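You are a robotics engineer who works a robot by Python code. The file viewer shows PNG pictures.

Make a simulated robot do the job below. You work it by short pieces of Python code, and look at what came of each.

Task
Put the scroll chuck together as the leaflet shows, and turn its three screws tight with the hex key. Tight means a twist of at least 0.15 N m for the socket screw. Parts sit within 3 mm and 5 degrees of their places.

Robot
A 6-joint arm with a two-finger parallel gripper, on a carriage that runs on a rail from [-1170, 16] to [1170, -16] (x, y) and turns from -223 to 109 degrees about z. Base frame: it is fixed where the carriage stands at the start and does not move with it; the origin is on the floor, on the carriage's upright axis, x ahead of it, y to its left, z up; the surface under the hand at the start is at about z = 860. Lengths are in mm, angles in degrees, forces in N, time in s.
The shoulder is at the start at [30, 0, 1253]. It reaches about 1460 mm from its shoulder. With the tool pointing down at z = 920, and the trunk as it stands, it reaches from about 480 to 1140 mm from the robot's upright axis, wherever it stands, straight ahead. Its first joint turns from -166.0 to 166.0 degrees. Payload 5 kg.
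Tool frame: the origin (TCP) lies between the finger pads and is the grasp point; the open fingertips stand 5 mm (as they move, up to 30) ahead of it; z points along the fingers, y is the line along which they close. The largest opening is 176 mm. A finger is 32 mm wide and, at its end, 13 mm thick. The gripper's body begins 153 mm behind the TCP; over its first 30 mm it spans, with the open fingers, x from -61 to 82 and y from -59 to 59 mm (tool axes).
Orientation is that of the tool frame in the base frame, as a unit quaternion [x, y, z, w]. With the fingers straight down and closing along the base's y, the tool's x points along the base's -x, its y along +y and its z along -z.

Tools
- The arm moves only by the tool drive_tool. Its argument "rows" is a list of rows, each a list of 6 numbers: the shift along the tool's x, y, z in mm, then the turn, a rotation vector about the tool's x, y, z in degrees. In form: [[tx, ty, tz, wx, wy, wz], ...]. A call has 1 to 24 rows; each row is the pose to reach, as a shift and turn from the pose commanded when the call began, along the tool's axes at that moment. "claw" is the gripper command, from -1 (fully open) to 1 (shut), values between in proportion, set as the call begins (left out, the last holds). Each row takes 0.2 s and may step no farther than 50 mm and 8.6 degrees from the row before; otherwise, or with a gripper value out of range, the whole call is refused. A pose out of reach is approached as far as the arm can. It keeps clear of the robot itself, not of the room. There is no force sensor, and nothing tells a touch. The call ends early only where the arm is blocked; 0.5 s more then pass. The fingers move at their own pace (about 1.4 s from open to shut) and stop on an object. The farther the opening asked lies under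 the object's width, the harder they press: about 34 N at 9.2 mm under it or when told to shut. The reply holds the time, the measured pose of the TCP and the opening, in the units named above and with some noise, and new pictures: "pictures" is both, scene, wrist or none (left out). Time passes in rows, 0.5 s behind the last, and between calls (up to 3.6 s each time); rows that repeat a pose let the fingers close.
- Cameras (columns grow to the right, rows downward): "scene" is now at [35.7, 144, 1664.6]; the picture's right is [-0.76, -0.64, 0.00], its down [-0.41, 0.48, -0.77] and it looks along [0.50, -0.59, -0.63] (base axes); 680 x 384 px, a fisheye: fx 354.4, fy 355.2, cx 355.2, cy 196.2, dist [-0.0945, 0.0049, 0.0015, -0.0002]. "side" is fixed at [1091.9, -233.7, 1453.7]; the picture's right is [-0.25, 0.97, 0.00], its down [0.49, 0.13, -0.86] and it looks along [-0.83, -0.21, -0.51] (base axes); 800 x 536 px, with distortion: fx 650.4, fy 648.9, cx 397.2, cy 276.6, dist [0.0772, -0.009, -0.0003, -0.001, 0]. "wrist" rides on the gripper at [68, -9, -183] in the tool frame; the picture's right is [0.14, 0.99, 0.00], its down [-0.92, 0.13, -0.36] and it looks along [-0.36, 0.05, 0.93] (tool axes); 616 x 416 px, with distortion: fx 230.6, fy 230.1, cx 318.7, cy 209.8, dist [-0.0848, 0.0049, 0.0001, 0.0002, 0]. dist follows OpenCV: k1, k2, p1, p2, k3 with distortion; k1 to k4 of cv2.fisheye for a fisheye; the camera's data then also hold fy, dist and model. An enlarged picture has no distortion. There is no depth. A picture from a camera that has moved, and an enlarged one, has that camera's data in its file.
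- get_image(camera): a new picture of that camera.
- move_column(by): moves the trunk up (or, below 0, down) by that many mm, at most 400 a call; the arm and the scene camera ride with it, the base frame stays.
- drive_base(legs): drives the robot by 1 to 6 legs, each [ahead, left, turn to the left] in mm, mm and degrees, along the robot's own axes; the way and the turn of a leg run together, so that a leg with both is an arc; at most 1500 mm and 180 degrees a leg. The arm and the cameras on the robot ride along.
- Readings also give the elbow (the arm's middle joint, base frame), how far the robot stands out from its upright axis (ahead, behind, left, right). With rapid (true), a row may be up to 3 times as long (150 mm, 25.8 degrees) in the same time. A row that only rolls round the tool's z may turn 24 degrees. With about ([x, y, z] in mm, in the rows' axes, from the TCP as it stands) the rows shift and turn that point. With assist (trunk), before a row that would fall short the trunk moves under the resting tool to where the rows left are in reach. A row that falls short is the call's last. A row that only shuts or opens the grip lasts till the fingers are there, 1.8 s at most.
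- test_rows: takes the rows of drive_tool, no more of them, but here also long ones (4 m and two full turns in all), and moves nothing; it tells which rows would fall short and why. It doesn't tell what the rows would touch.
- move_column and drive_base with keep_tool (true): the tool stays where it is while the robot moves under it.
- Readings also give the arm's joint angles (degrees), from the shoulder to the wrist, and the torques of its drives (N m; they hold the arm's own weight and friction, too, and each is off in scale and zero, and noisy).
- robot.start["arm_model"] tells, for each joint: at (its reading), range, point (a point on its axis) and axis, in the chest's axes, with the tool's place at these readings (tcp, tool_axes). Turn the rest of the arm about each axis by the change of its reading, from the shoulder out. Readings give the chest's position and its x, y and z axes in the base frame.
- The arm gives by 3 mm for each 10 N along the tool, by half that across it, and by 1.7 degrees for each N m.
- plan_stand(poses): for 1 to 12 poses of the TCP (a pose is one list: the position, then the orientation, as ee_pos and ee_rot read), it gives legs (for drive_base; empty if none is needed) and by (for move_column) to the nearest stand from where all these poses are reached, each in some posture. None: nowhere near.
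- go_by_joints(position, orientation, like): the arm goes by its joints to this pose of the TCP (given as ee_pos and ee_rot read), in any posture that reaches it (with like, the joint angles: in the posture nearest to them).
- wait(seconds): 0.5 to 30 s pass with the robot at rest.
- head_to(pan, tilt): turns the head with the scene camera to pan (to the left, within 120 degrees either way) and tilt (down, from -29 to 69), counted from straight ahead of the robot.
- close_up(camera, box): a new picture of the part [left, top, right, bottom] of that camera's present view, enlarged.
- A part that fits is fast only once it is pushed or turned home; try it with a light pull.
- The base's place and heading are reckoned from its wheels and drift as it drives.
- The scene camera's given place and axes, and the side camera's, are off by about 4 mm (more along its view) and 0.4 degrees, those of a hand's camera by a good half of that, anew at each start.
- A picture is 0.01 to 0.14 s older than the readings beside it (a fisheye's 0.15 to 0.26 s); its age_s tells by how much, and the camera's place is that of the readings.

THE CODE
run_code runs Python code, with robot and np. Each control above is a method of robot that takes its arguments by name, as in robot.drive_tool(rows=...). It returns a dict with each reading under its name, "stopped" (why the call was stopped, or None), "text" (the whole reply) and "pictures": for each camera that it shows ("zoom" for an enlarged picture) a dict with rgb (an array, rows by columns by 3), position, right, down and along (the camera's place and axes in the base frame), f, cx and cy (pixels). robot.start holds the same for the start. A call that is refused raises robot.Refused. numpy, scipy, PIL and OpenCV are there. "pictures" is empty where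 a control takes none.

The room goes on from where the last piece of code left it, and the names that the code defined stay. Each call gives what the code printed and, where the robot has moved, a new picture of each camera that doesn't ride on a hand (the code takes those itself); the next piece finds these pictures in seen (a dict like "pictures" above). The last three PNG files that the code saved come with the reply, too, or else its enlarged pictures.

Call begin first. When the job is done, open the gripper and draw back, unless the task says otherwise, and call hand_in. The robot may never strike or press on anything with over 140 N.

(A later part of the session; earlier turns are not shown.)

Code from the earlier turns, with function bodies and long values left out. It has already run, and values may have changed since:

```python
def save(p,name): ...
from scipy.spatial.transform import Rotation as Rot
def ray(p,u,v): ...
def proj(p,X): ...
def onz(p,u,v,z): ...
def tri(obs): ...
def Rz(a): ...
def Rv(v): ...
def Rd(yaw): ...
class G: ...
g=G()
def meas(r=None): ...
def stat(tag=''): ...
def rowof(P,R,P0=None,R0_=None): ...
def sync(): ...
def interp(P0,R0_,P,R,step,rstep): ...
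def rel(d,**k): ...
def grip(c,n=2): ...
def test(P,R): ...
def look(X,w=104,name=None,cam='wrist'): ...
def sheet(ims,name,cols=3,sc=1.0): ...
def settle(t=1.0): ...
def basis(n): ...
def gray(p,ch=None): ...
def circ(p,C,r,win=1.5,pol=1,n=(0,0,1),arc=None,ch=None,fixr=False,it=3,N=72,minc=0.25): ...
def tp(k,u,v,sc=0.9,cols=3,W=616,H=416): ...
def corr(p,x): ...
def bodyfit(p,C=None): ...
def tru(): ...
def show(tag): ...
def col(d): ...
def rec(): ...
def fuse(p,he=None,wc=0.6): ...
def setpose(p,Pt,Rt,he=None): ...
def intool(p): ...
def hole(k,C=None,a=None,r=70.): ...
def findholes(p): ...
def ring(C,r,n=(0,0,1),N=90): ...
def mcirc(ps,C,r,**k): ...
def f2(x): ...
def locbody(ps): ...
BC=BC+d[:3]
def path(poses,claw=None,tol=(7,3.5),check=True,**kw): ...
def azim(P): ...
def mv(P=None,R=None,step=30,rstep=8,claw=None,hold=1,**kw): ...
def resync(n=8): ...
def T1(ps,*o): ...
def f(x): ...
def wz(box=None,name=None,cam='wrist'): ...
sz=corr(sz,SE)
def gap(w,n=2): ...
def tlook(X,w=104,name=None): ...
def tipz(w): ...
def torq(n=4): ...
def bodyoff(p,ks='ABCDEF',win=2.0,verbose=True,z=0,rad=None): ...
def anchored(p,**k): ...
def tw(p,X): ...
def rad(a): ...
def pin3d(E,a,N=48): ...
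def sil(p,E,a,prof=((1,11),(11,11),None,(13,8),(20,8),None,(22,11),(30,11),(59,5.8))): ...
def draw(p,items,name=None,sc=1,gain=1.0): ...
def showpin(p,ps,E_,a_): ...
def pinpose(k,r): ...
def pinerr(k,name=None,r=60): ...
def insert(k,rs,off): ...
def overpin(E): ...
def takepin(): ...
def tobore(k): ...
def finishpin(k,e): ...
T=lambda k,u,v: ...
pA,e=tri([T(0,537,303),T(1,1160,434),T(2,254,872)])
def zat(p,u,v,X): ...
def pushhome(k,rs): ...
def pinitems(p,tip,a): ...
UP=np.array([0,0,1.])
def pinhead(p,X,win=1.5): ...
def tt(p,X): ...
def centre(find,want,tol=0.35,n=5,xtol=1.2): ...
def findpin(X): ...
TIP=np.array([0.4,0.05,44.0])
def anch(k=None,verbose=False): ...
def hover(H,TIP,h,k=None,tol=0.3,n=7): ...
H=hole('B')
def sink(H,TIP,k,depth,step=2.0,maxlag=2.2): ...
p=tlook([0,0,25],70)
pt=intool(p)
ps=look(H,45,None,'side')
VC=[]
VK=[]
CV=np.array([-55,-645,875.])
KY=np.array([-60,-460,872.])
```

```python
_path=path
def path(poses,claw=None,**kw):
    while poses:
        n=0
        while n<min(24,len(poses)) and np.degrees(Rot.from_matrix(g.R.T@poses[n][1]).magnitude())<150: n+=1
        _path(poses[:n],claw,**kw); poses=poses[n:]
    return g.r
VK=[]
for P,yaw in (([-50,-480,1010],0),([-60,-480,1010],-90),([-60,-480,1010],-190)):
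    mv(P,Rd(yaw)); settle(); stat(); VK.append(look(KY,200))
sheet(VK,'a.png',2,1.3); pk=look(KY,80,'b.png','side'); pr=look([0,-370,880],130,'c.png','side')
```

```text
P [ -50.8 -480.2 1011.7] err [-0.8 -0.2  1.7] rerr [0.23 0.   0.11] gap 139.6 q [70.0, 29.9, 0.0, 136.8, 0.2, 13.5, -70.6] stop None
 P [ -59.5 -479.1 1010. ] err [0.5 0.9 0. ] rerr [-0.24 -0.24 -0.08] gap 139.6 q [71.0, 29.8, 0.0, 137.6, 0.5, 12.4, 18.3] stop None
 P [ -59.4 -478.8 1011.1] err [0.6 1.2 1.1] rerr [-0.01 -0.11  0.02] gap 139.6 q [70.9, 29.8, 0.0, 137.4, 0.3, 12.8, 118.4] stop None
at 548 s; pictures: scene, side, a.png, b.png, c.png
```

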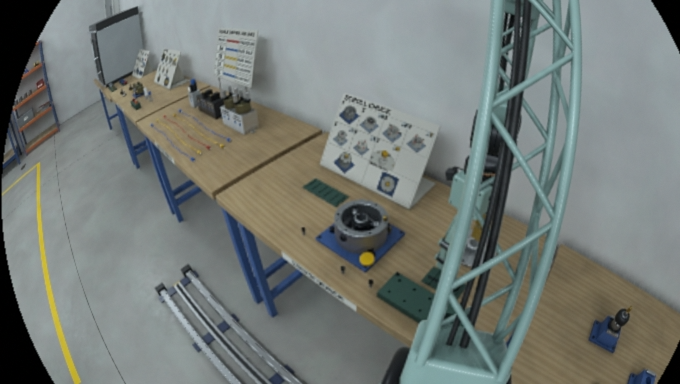

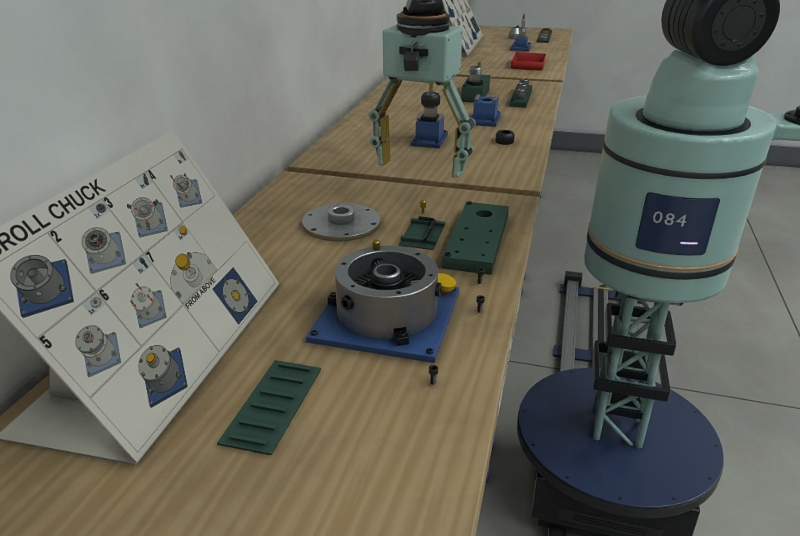

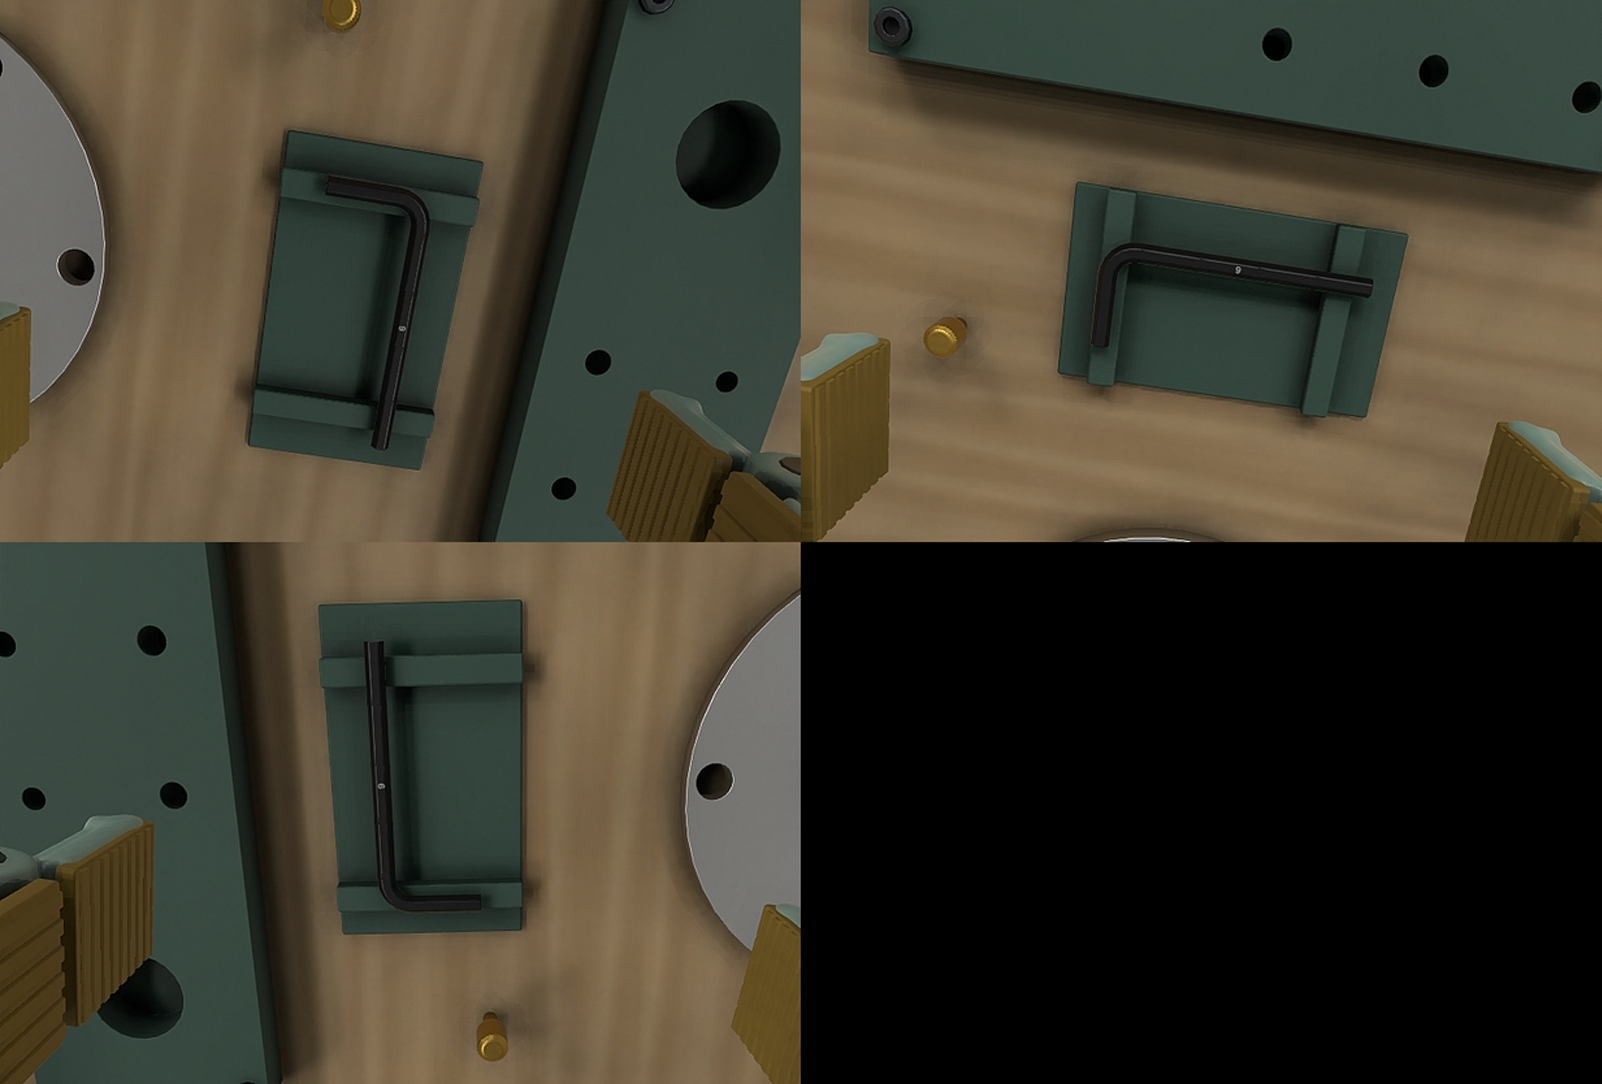

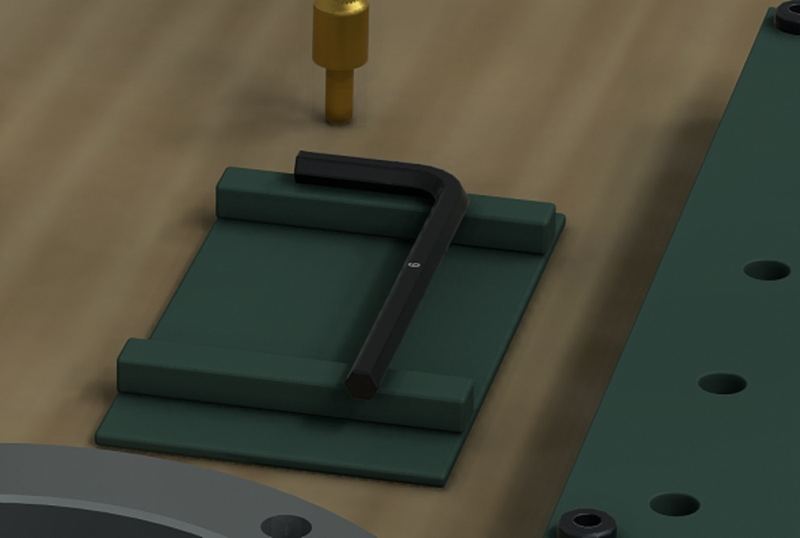

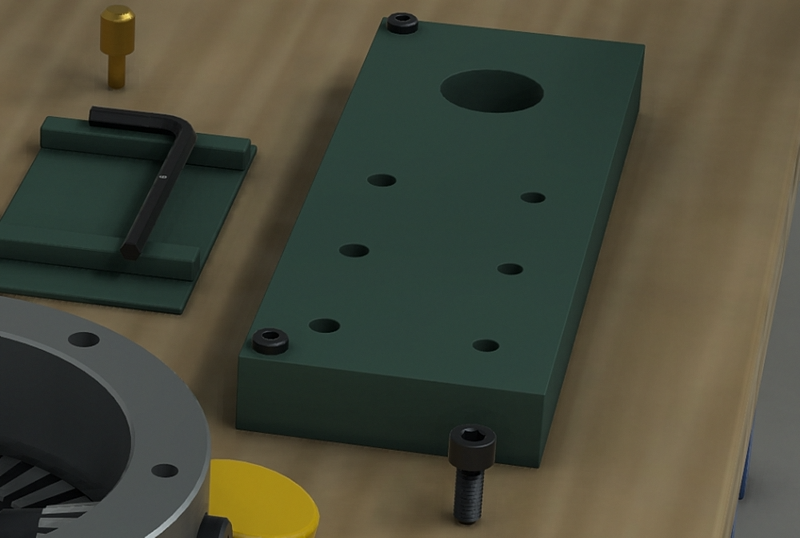

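```python
T=lambda k,u,v:(VK[k],*tp(k,u,v,1.3,2))
X,e=tri([T(0,341,12),T(1,941,340),T(2,493,1047)]);print(X,e)
pC=np.r_[X[:2],888.5]
def getpin(X,yaw):
    gap(34); R=Rd(yaw); mv([X[0],X[1],max(g.P[2],1000)],R); mv([X[0],X[1],935],step=12); settle(0.5)
    p,Y=findpin(X)(); print('seen at',Y); X=np.r_[Y[:2],X[2]]
    mv([X[0],X[1],X[2]+15.5],step=8,hold=2); settle(0.5)
    p,Y,d=centre(findpin(X),[0,0])
    gap(20); gap(15); grip(1); stat('closed'); rel([0,0,40],step=6); settle(0.5)
    p=tlook([0,0,25],70); pt=intool(p); c=circ(pt,d,6,1.2,pol=0,fixr=True,arc=[(-50,50),(130,230)]); print(d,c); TIP=c[0]+[0,0,26.5]
    draw(pt,pinitems(pt,TIP,-UP),'a.png',2,1.2); ps=look(tw(p,TIP),60,None,'side'); draw(ps,pinitems(ps,tw(p,TIP),UP),'b.png'); return TIP
TIP=getpin(pC,-180)
```

```text
[-143.71 -489.88  889.94] [0.44 0.51 0.7 ]
seen at [-144.92 -490.17  886.6 ]
  in tool [ 0.68  0.13 17.73]
closed P [-145.2 -489.8  905.7] err [-0.3  0.4  1.7] rerr [0.23 0.   0.23] gap 11.9 q [80.7, 41.4, 0.0, 139.5, -1.2, -0.8, 99.9] stop None
[ 0.68  0.13 17.73] (array([ 0.45,  0.08, 17.73]), 6, 0.017997588830115152, 0.7)
at 559 s; pictures: scene, side, a.png, b.png
```

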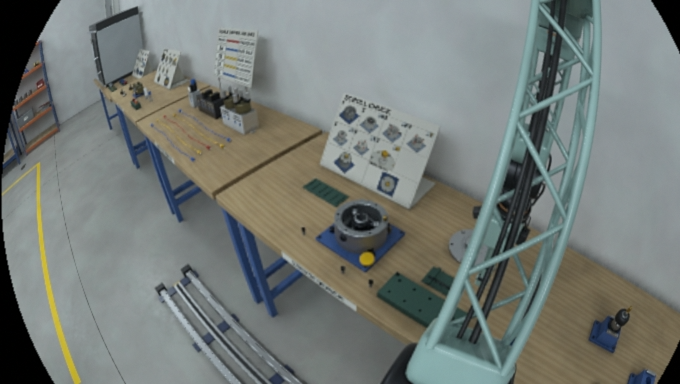

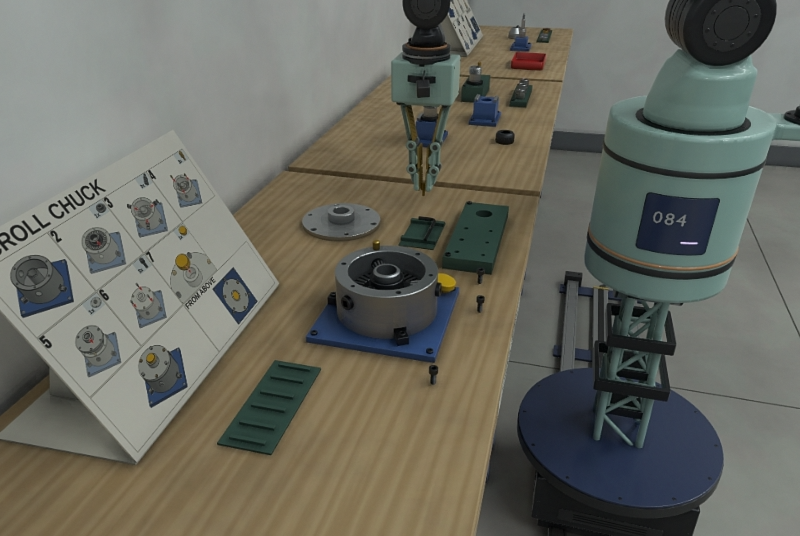

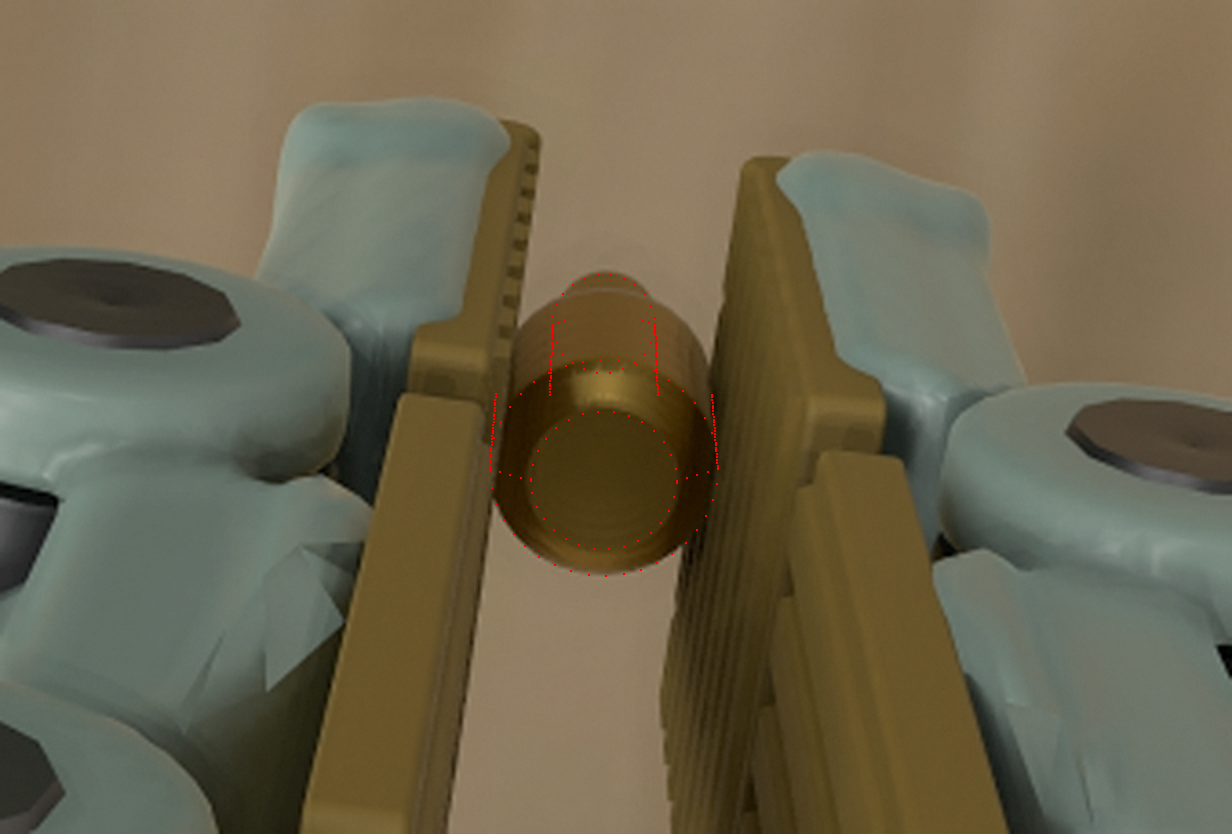

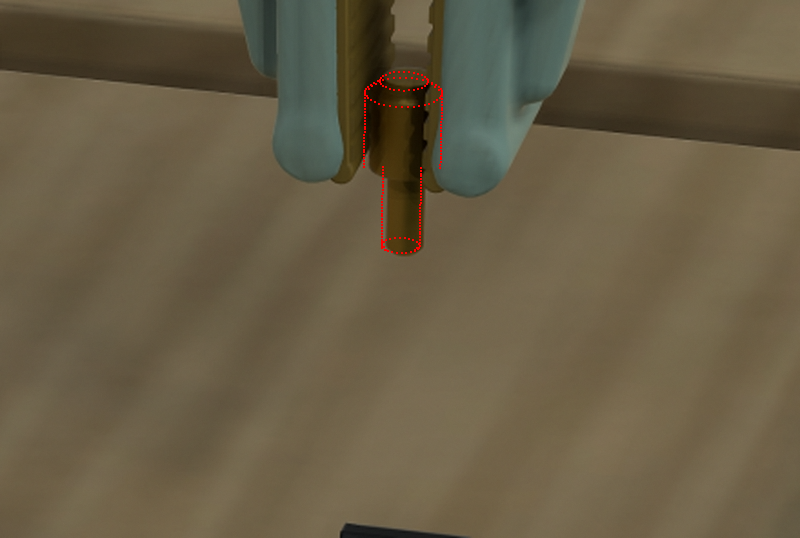

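```python
def putpin(k,TIP,R,depth=16,vis='ABCDEF'):
    H=hole(k); g.vis=vis
    mv([g.P[0],g.P[1],1035],step=15); P=H+[0,0,20]-R@TIP; mv([P[0],P[1],1035],R); mv(P,step=12); mv(H+[0,0,3]-R@TIP,step=5,hold=2); settle(0.5)
    p,e=hover(H,TIP,1.8,k,tol=0.35,n=9)
    ps=look(H,50,None,'side'); draw(ps,pinitems(ps,tw(p,TIP),UP)+[ring(H,3.3,N=30)],'a.png')
    if np.hypot(*e[:2])>0.45: raise RuntimeError('not lined up')
    p,e=sink(H,TIP,k,depth); return p,e
mv([g.P[0],g.P[1],1035],step=15); mv([100,-500,1035],Rd(-100))
p,e=putpin('F',TIP,Rd(-31),vis='ACDEF'); H=hole('F')
if e[2]<-12:
    rel([0,0,2]); gap(20,3); rel([0,0,50],step=8); settle(0.5)
ps=look(H,45,None,'side'); draw(ps,pinitems(ps,H-[0,0,14],UP),'b.png');
```

```text
body offset ACDE [-0.13 -0.35 -0.82] 0.71
  hover err [0.5  0.62 1.76]
  hover err [ 0.84 -0.85 -0.55]
  hover err [0.2  0.22 0.76]
  want 0.6 tip [-0.05  0.41  1.06] [0.22, -58.25, 1.57, -12.23, 0.0, -0.9, -0.35]
  want -1.4 tip [ 0.01  0.47 -1.72] [1.38, -57.29, 0.78, -12.05, -0.05, -0.79, -0.36]
  want -3.4 tip [ 0.24  0.18 -3.79] [1.33, -58.13, 2.22, -11.46, 0.0, -0.93, -0.24]
  want -5.4 tip [ 0.24  0.21 -5.26] [0.78, -56.97, 1.84, -11.76, -0.19, -0.89, -0.14]
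  want -7.4 tip [ 0.25  0.21 -7.45] [0.26, -57.12, 1.67, -9.11, -0.02, 0.28, -0.13]
  want -9.4 tip [ 0.65  0.31 -9.5 ] [0.78, -57.03, 1.1, -11.08, 0.23, 0.11, -0.14]
  want -11.4 tip [  0.47   0.29 -11.43] [0.25, -57.07, 1.73, -9.73, 0.19, -0.12, -0.44]
  want -13.4 tip [  0.45   0.29 -12.9 ] [1.34, -57.44, 2.03, -10.96, 0.08, -0.5, -0.2]
  want -15.4 tip [  0.42   0.25 -14.76] [1.64, -56.84, 1.19, -10.75, -0.08, -0.88, -0.39]
  want -16.0 tip [  0.42   0.25 -14.76] [1.43, -55.47, 1.96, -12.19, -0.05, -0.84, -0.28]
at 582 s; pictures: scene, side, a.png, b.png
```

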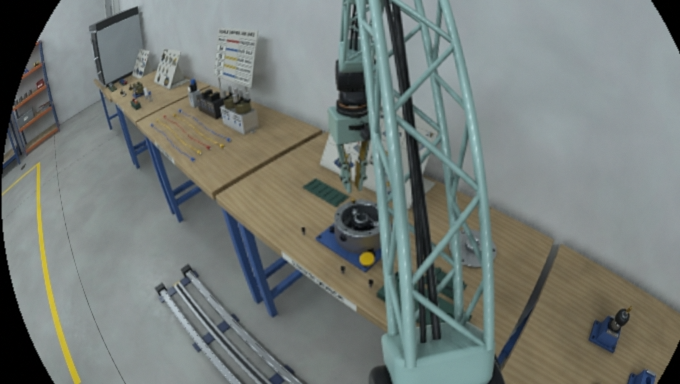

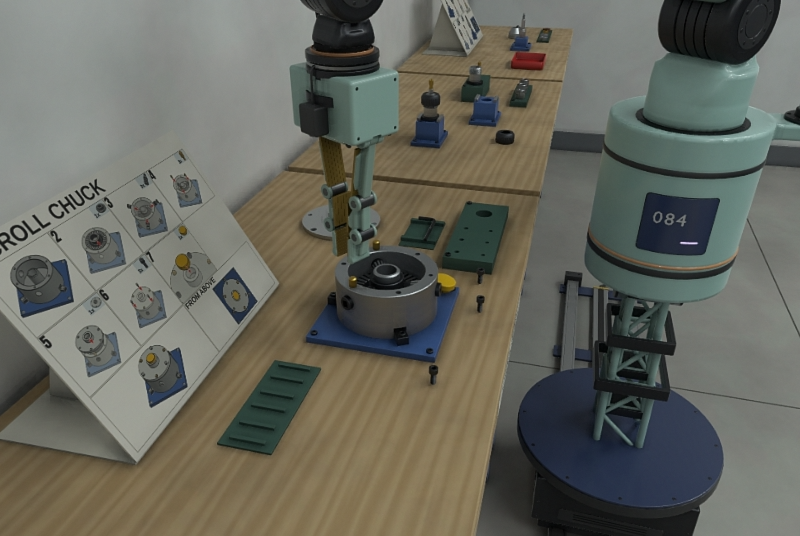

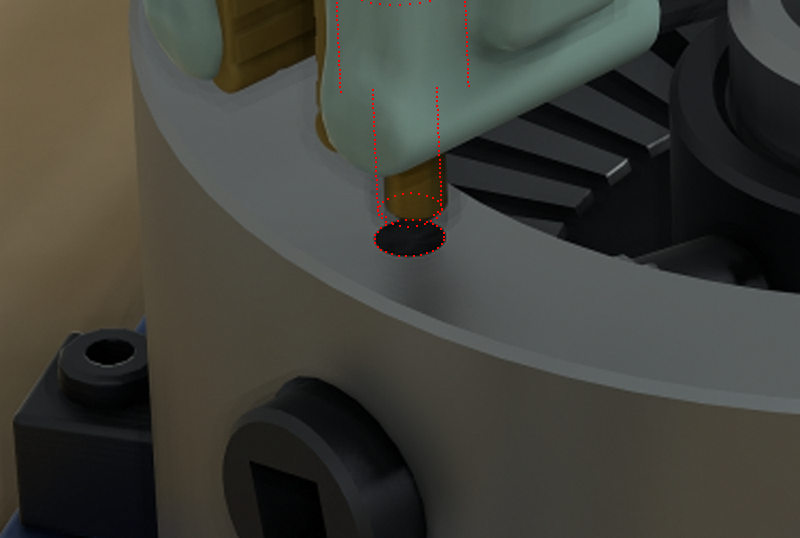

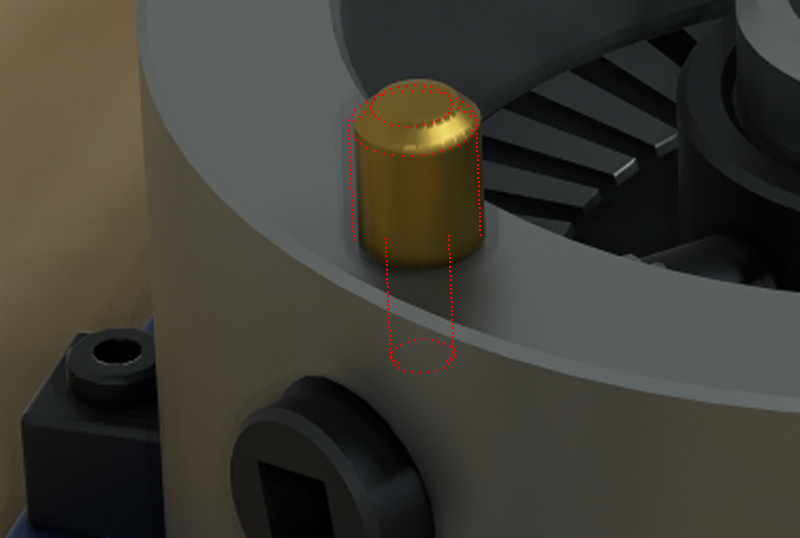

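```python
Bp=onz(sz,84,438,860); print('plate top',zat(sz,83,415,Bp)); Bp=onz(sz,543,511,860); print('plate top',zat(sz,544,484,Bp))
azA=np.degrees(np.arctan2(*(pA-BC)[[1,0]])); uA=rad(azA); TH=22
gap(34); mv([g.P[0],g.P[1],1035]); 
mv(np.r_[(pA+uA*25)[:2],1035],Rd(azA+180)); mv(np.r_[(pA+uA*25)[:2],1000]); settle()
pA[2]=901; p1=look(pA,70); c1=pinhead(p1,pA,2.5); print(c1)
RA=Rd(azA+180)@Rv([0,-TH,0])
def poseA(back): return pA-uA*6.0+[0,0,-9.5]-RA@np.array([-16,0,26.7+back])
print(test(poseA(0),RA),poseA(0))
mv(poseA(70),RA); mv(poseA(30),step=8); settle(); stat()
p2=look(pA,80); c2=circ(p2,pA-[0,0,2],6,2.5,pol=-1,ch=[1,0.5,-2],fixr=True); print(c2)
X,e=tri([(p1,*proj(p1,c1[0])[0]),(p2,*proj(p2,c2[0])[0])]);print(X,e)
draw(p1,pinitems(p1,np.r_[c1[0][:2],872],UP),'a.png',2,1.2);draw(p2,pinitems(p2,np.r_[c1[0][:2],872],UP),'b.png',2,1.4);
```

```text
plate top [ 351.48 -563.92  872.01]
plate top [ 353.35 -364.65  873.8 ]
(array([ 187.97, -522.78,  899.1 ]), 6, 0.058108077519106516, 1.0)
every row is in reach [ 173.66 -535.5   910.26]
 P [ 167.  -544.1  939.6] err [ 1.7 -1.1  1.5] rerr [ 0.22 -0.03  0.23] gap 34.0 q [64.4, 45.4, 0.0, 114.6, 40.5, 33.5, -143.4] stop None
(array([ 187.53, -523.1 ,  899.  ]), 6, 0.10117611418727934, 0.8611111111111112)
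[ 188.2  -522.48  897.98] [0.04 0.04]
at 592 s; pictures: scene, side, a.png, b.png
```

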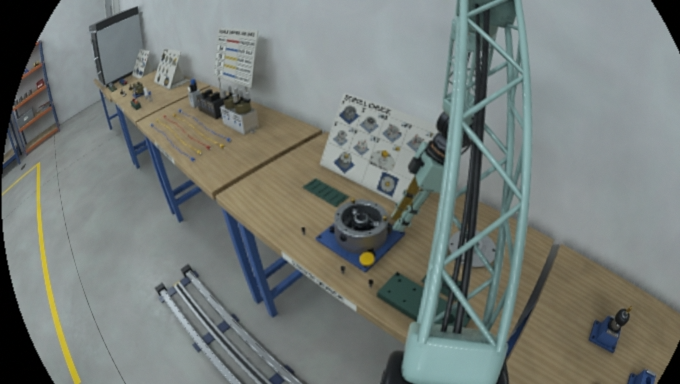

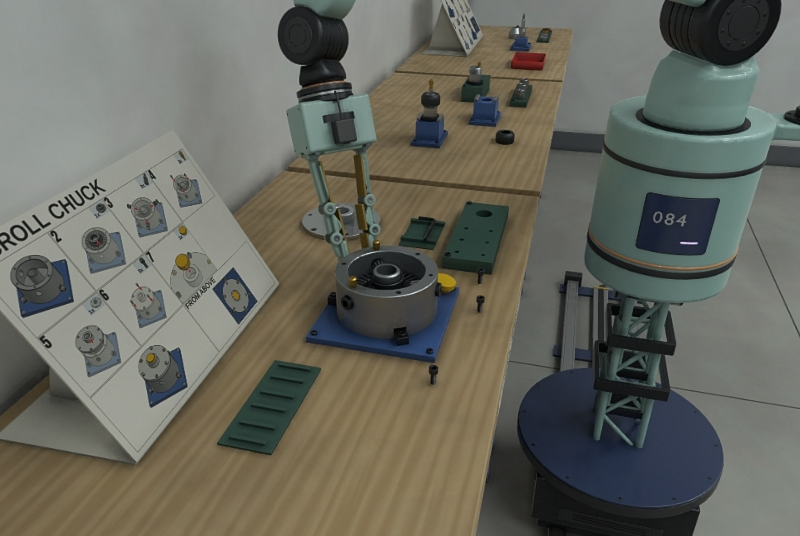

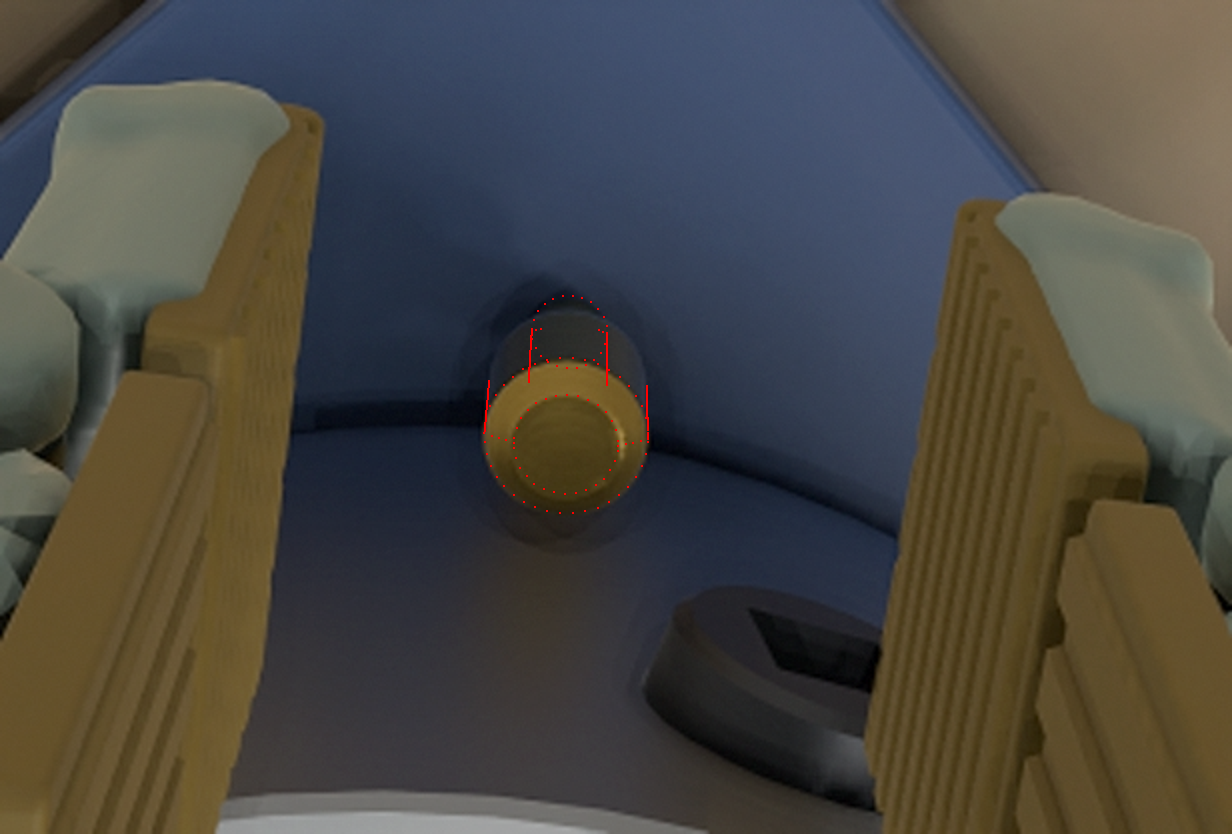

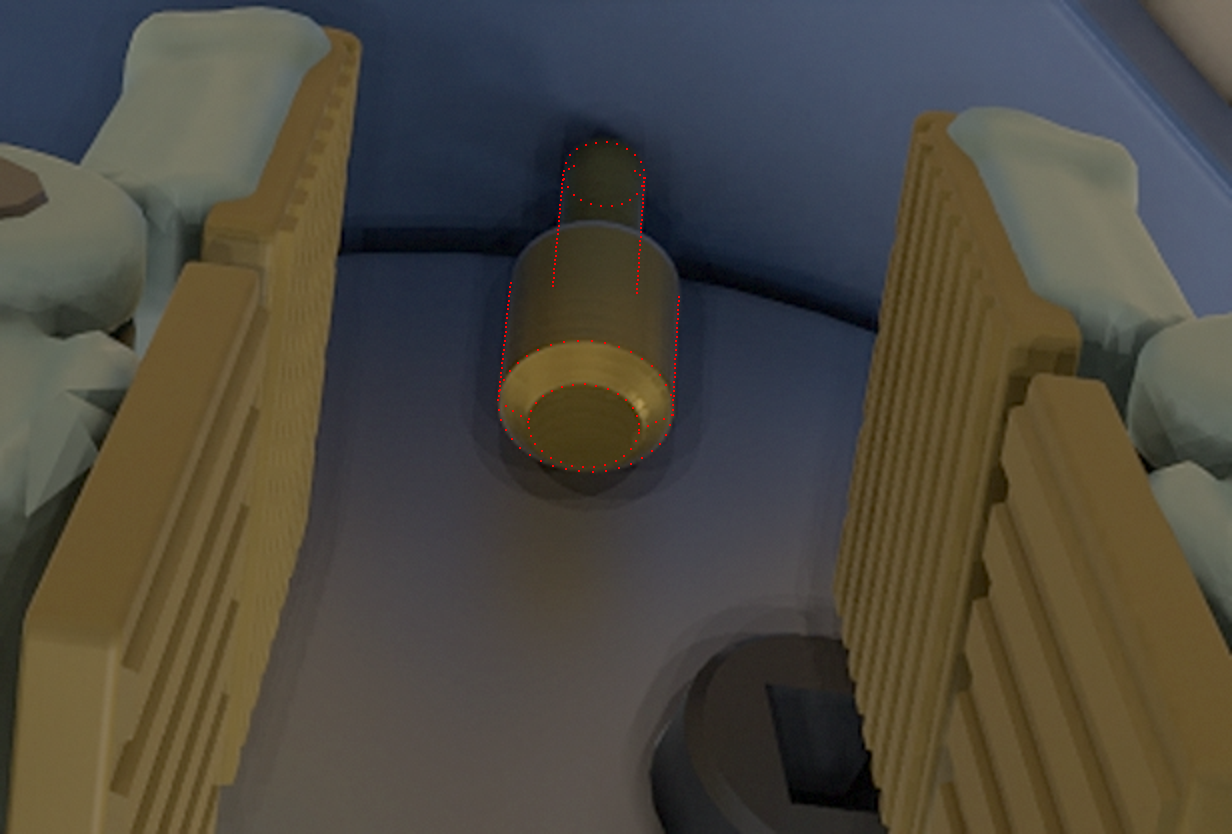

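```python
pA=np.array([188.0,-522.8,900.6]); gap(27)
mv(poseA(12),step=6,hold=2); mv(poseA(0),step=4,hold=2); settle(0.5); stat()
want=RA.T@(pA-[0,0,1.9]-poseA(0)); print('want',want)
for i in range(5):
    p,X=findpin(pA)(); d=tt(p,X); print(d)
    if abs(d[1])<0.35 or i==4: break
    T=g.P+g.R@np.array([0,0.85*d[1],0]); path([(T-g.R[:,2]*3+g.R[:,1]*1.5,g.R)]*2+[(T,g.R)]*2)
draw(p,pinitems(p,np.r_[X[:2],872],UP),'a.png',2,1.4);
```

```text
P [ 175.  -535.9  910.1] err [ 1.1 -0.6  0.2] rerr [0.18 0.1  0.2 ] gap 26.5 q [63.5, 47.7, 0.0, 115.0, 43.9, 31.4, -146.3] stop None
want [-13.28  -0.    17.41]
[-13.31   0.31  17.53]
at 596 s; pictures: scene, side, a.png
```

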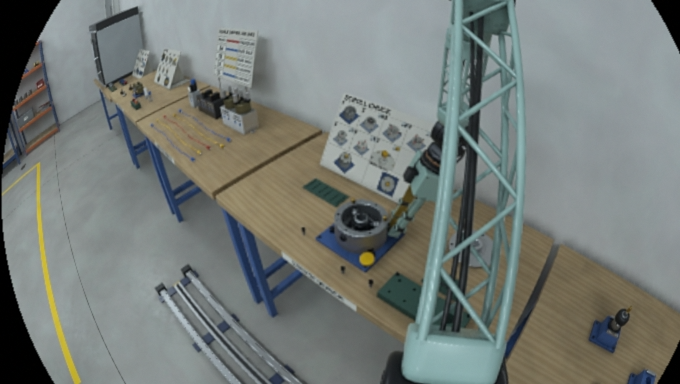

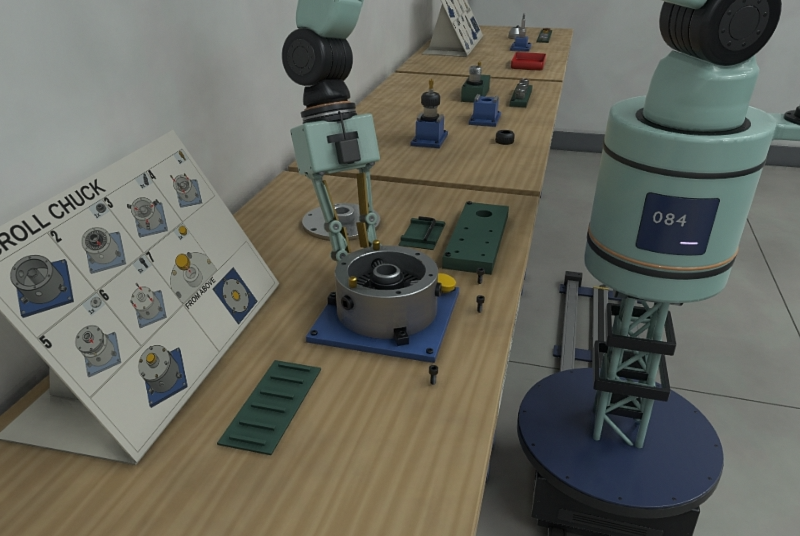

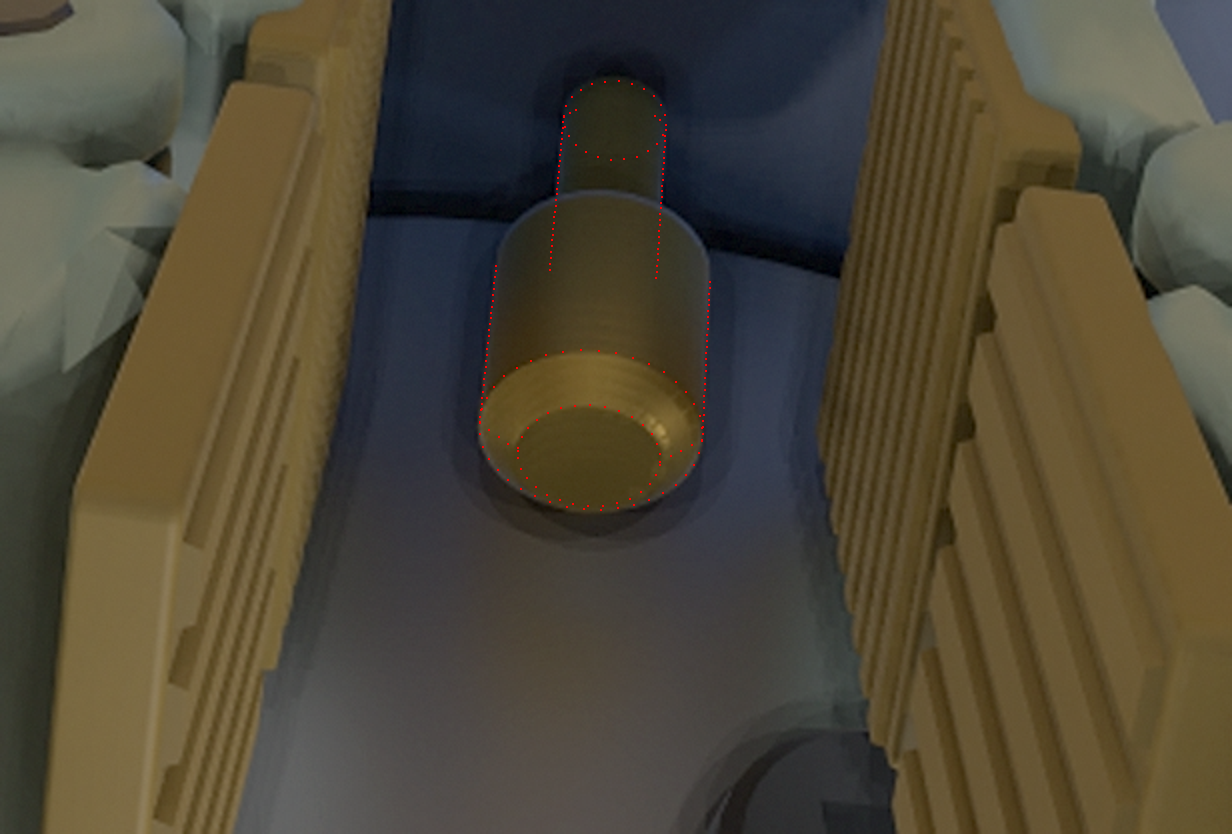

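```python
gap(20); gap(15); grip(1); stat('closed'); rel(-g.R[:,2]*12,step=4); rel(-g.R[:,2]*110,step=12); settle()
aT=RA.T@UP; 
p=tlook([-10,0,28],70); pt=intool(p); c=circ(pt,d,6,1.5,pol=0,n=-aT,fixr=True,arc=[(-60,60),(120,240)]); print(d,c); TIP=c[0]-aT*26.6
draw(pt,pinitems(pt,TIP,aT),'a.png',2,1.3); ps=look(tw(p,TIP),60,None,'side'); draw(ps,pinitems(ps,tw(p,TIP),UP),'b.png');
```

```text
closed P [ 175.  -535.8  910.1] err [ 1.1 -0.5  0.2] rerr [0.14 0.2  0.2 ] gap 12.0 q [63.5, 47.7, 0.0, 115.0, 43.9, 31.4, -146.3] stop None
[-13.31   0.31  17.53] (array([-13.53,   0.08,  17.62]), 6, 0.049122345263296285, 0.3125)
at 603 s; pictures: scene, side, a.png, b.png
```

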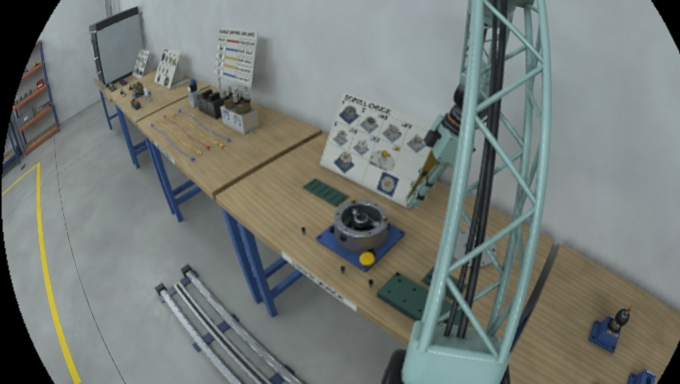

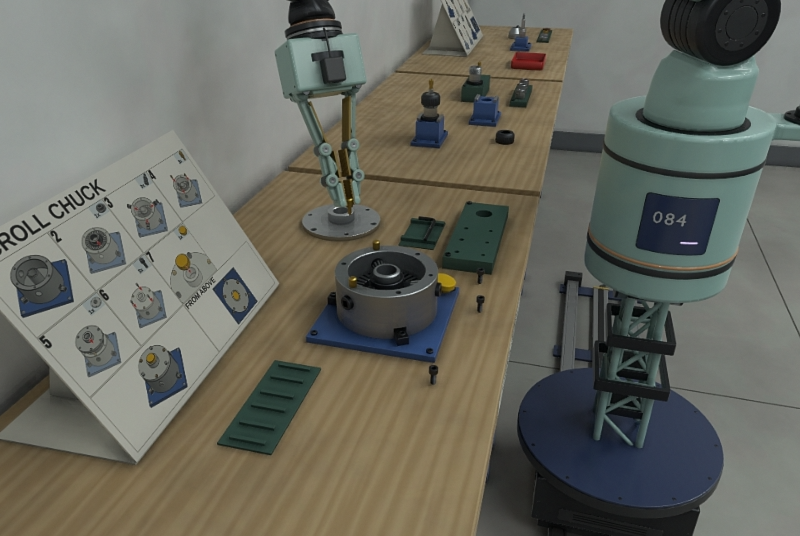

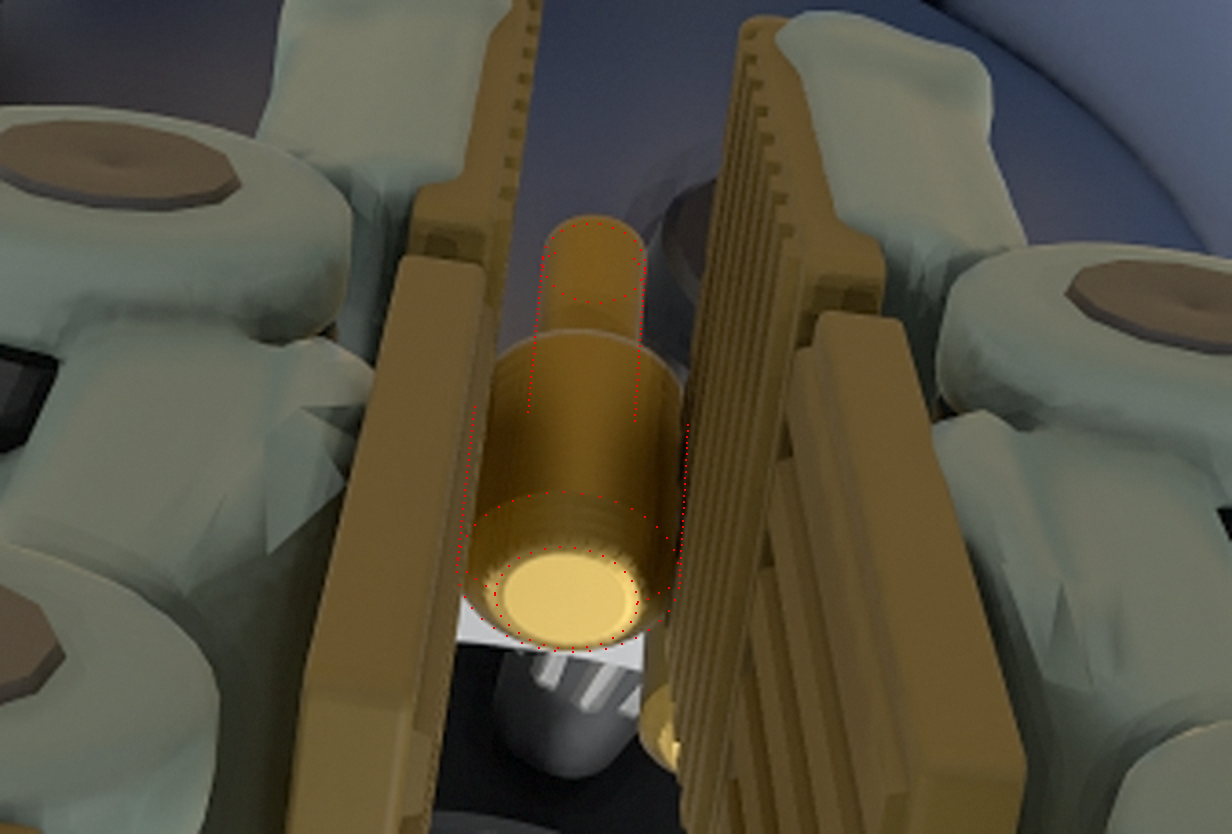

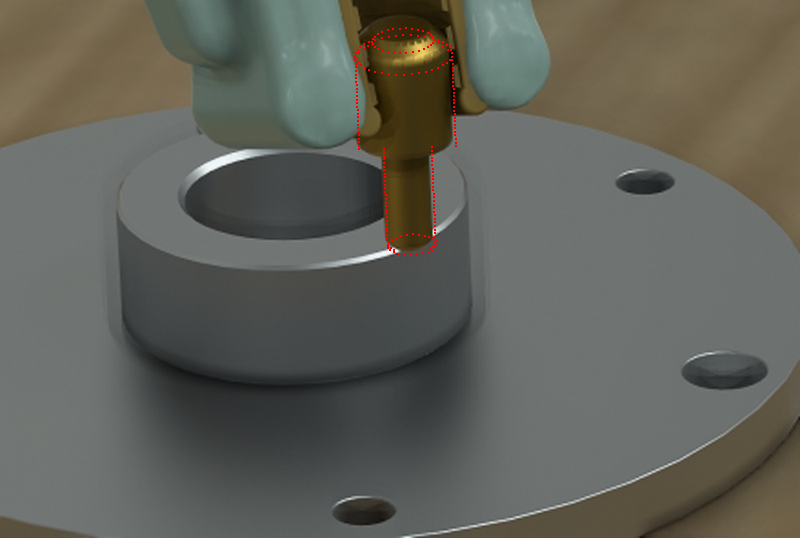

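```python
TIP=TIP+[0.1,0,0]
H=hole('D'); RD=Rd(89.15-180)@Rv([0,-TH,0])
mv([g.P[0],g.P[1],1045]); mv([200,-480,1045],Rd(azA+180)); mv([255,-390,1045],Rd(-91)); 
P=H+[0,0,20]-RD@TIP; print(test(P,RD)); mv([P[0],P[1],1045],RD,rstep=4); stat(); mv(P,step=10); mv(H+[0,0,3]-RD@TIP,step=5,hold=2); settle(); stat()
g.vis='ACE'
p,e=hover(H,TIP,1.8,'D',tol=0.35,n=9)
ps=look(H,50,None,'side'); draw(ps,pinitems(ps,tw(p,TIP),UP)+[ring(H,3.3,N=30)],'b.png'); p=tlook(TIP,70); pt=intool(p); draw(pt,pinitems(pt,TIP,aT),'a.png',2,1.3);
```

```text
every row is in reach
 P [ 255.8 -374.  1045.3] err [0.4 0.6 0.3] rerr [-0.18 -0.15  0.05] gap 12.0 q [27.3, 30.0, 0.0, 133.3, -73.1, 20.5, 133.3] stop None
 P [ 255.5 -374.   989.3] err [0.1 0.6 0.2] rerr [-0.18 -0.15  0.05] gap 12.0 q [27.4, 35.6, 0.0, 134.2, -91.1, 19.5, 152.4] stop None
body offset AC [-0.61  0.05  0.42] 0.18
  hover err [ 0.79 -0.26  0.77]
  hover err [0.23 0.5  0.7 ]
  hover err [ 0.49 -0.95 -0.57]
  hover err [-0.67 -0.06  0.66]
  hover err [0.07 0.14 0.57]
at 619 s; pictures: scene, side, b.png, a.png
```

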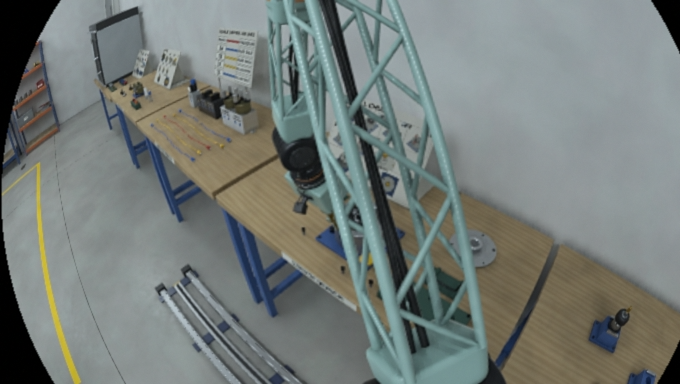

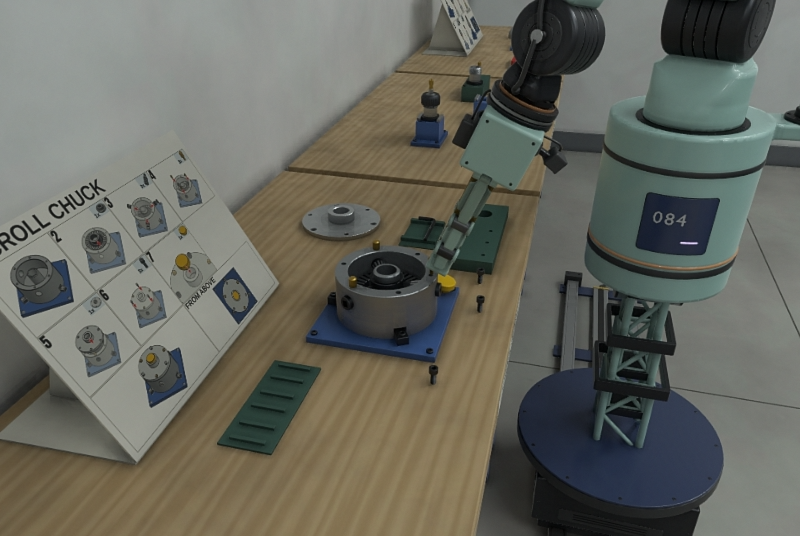

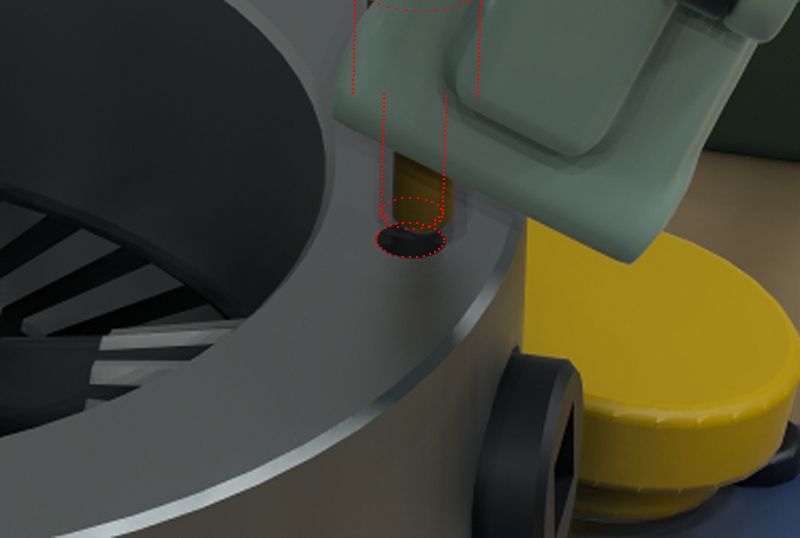

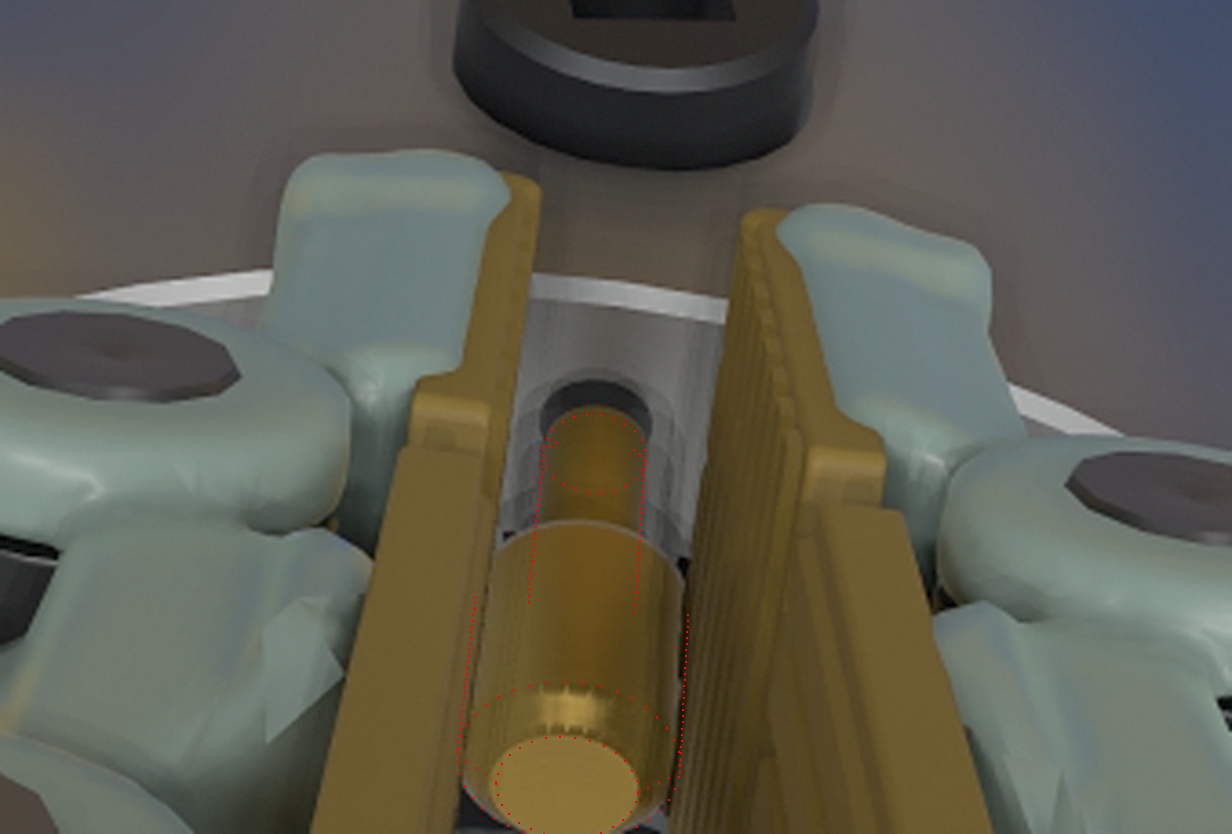

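```python
TIP=TIP+g.R.T@np.array([0,0.8,0.2])
p,e=hover(H,TIP,1.6,'D',tol=0.35,n=9)
ps=look(H,50,None,'side'); draw(ps,pinitems(ps,tw(p,TIP),UP)+[ring(H,3.3,N=30)],'a.png')
if np.hypot(*e[:2])<0.45:
    p,e=sink(H,TIP,'D',12.0)
look(H,50,'b.png','side');
```

```text
body offset AC [-0.81  0.1  -0.17] 0.38
  hover err [0.07 0.94 0.97]
  hover err [ 0.19  0.52 -0.42]
  hover err [-0.47 -0.09  0.51]
  hover err [-0.46 -0.42 -1.18]
  hover err [0.19 0.38 0.85]
  hover err [0.85 0.49 0.36]
  hover err [ 0.33 -0.4  -0.48]
  hover err [-0.99  0.22 -0.16]
  hover err [ 0.2  -0.61  0.06]
at 627 s; pictures: scene, side, a.png, b.png
```

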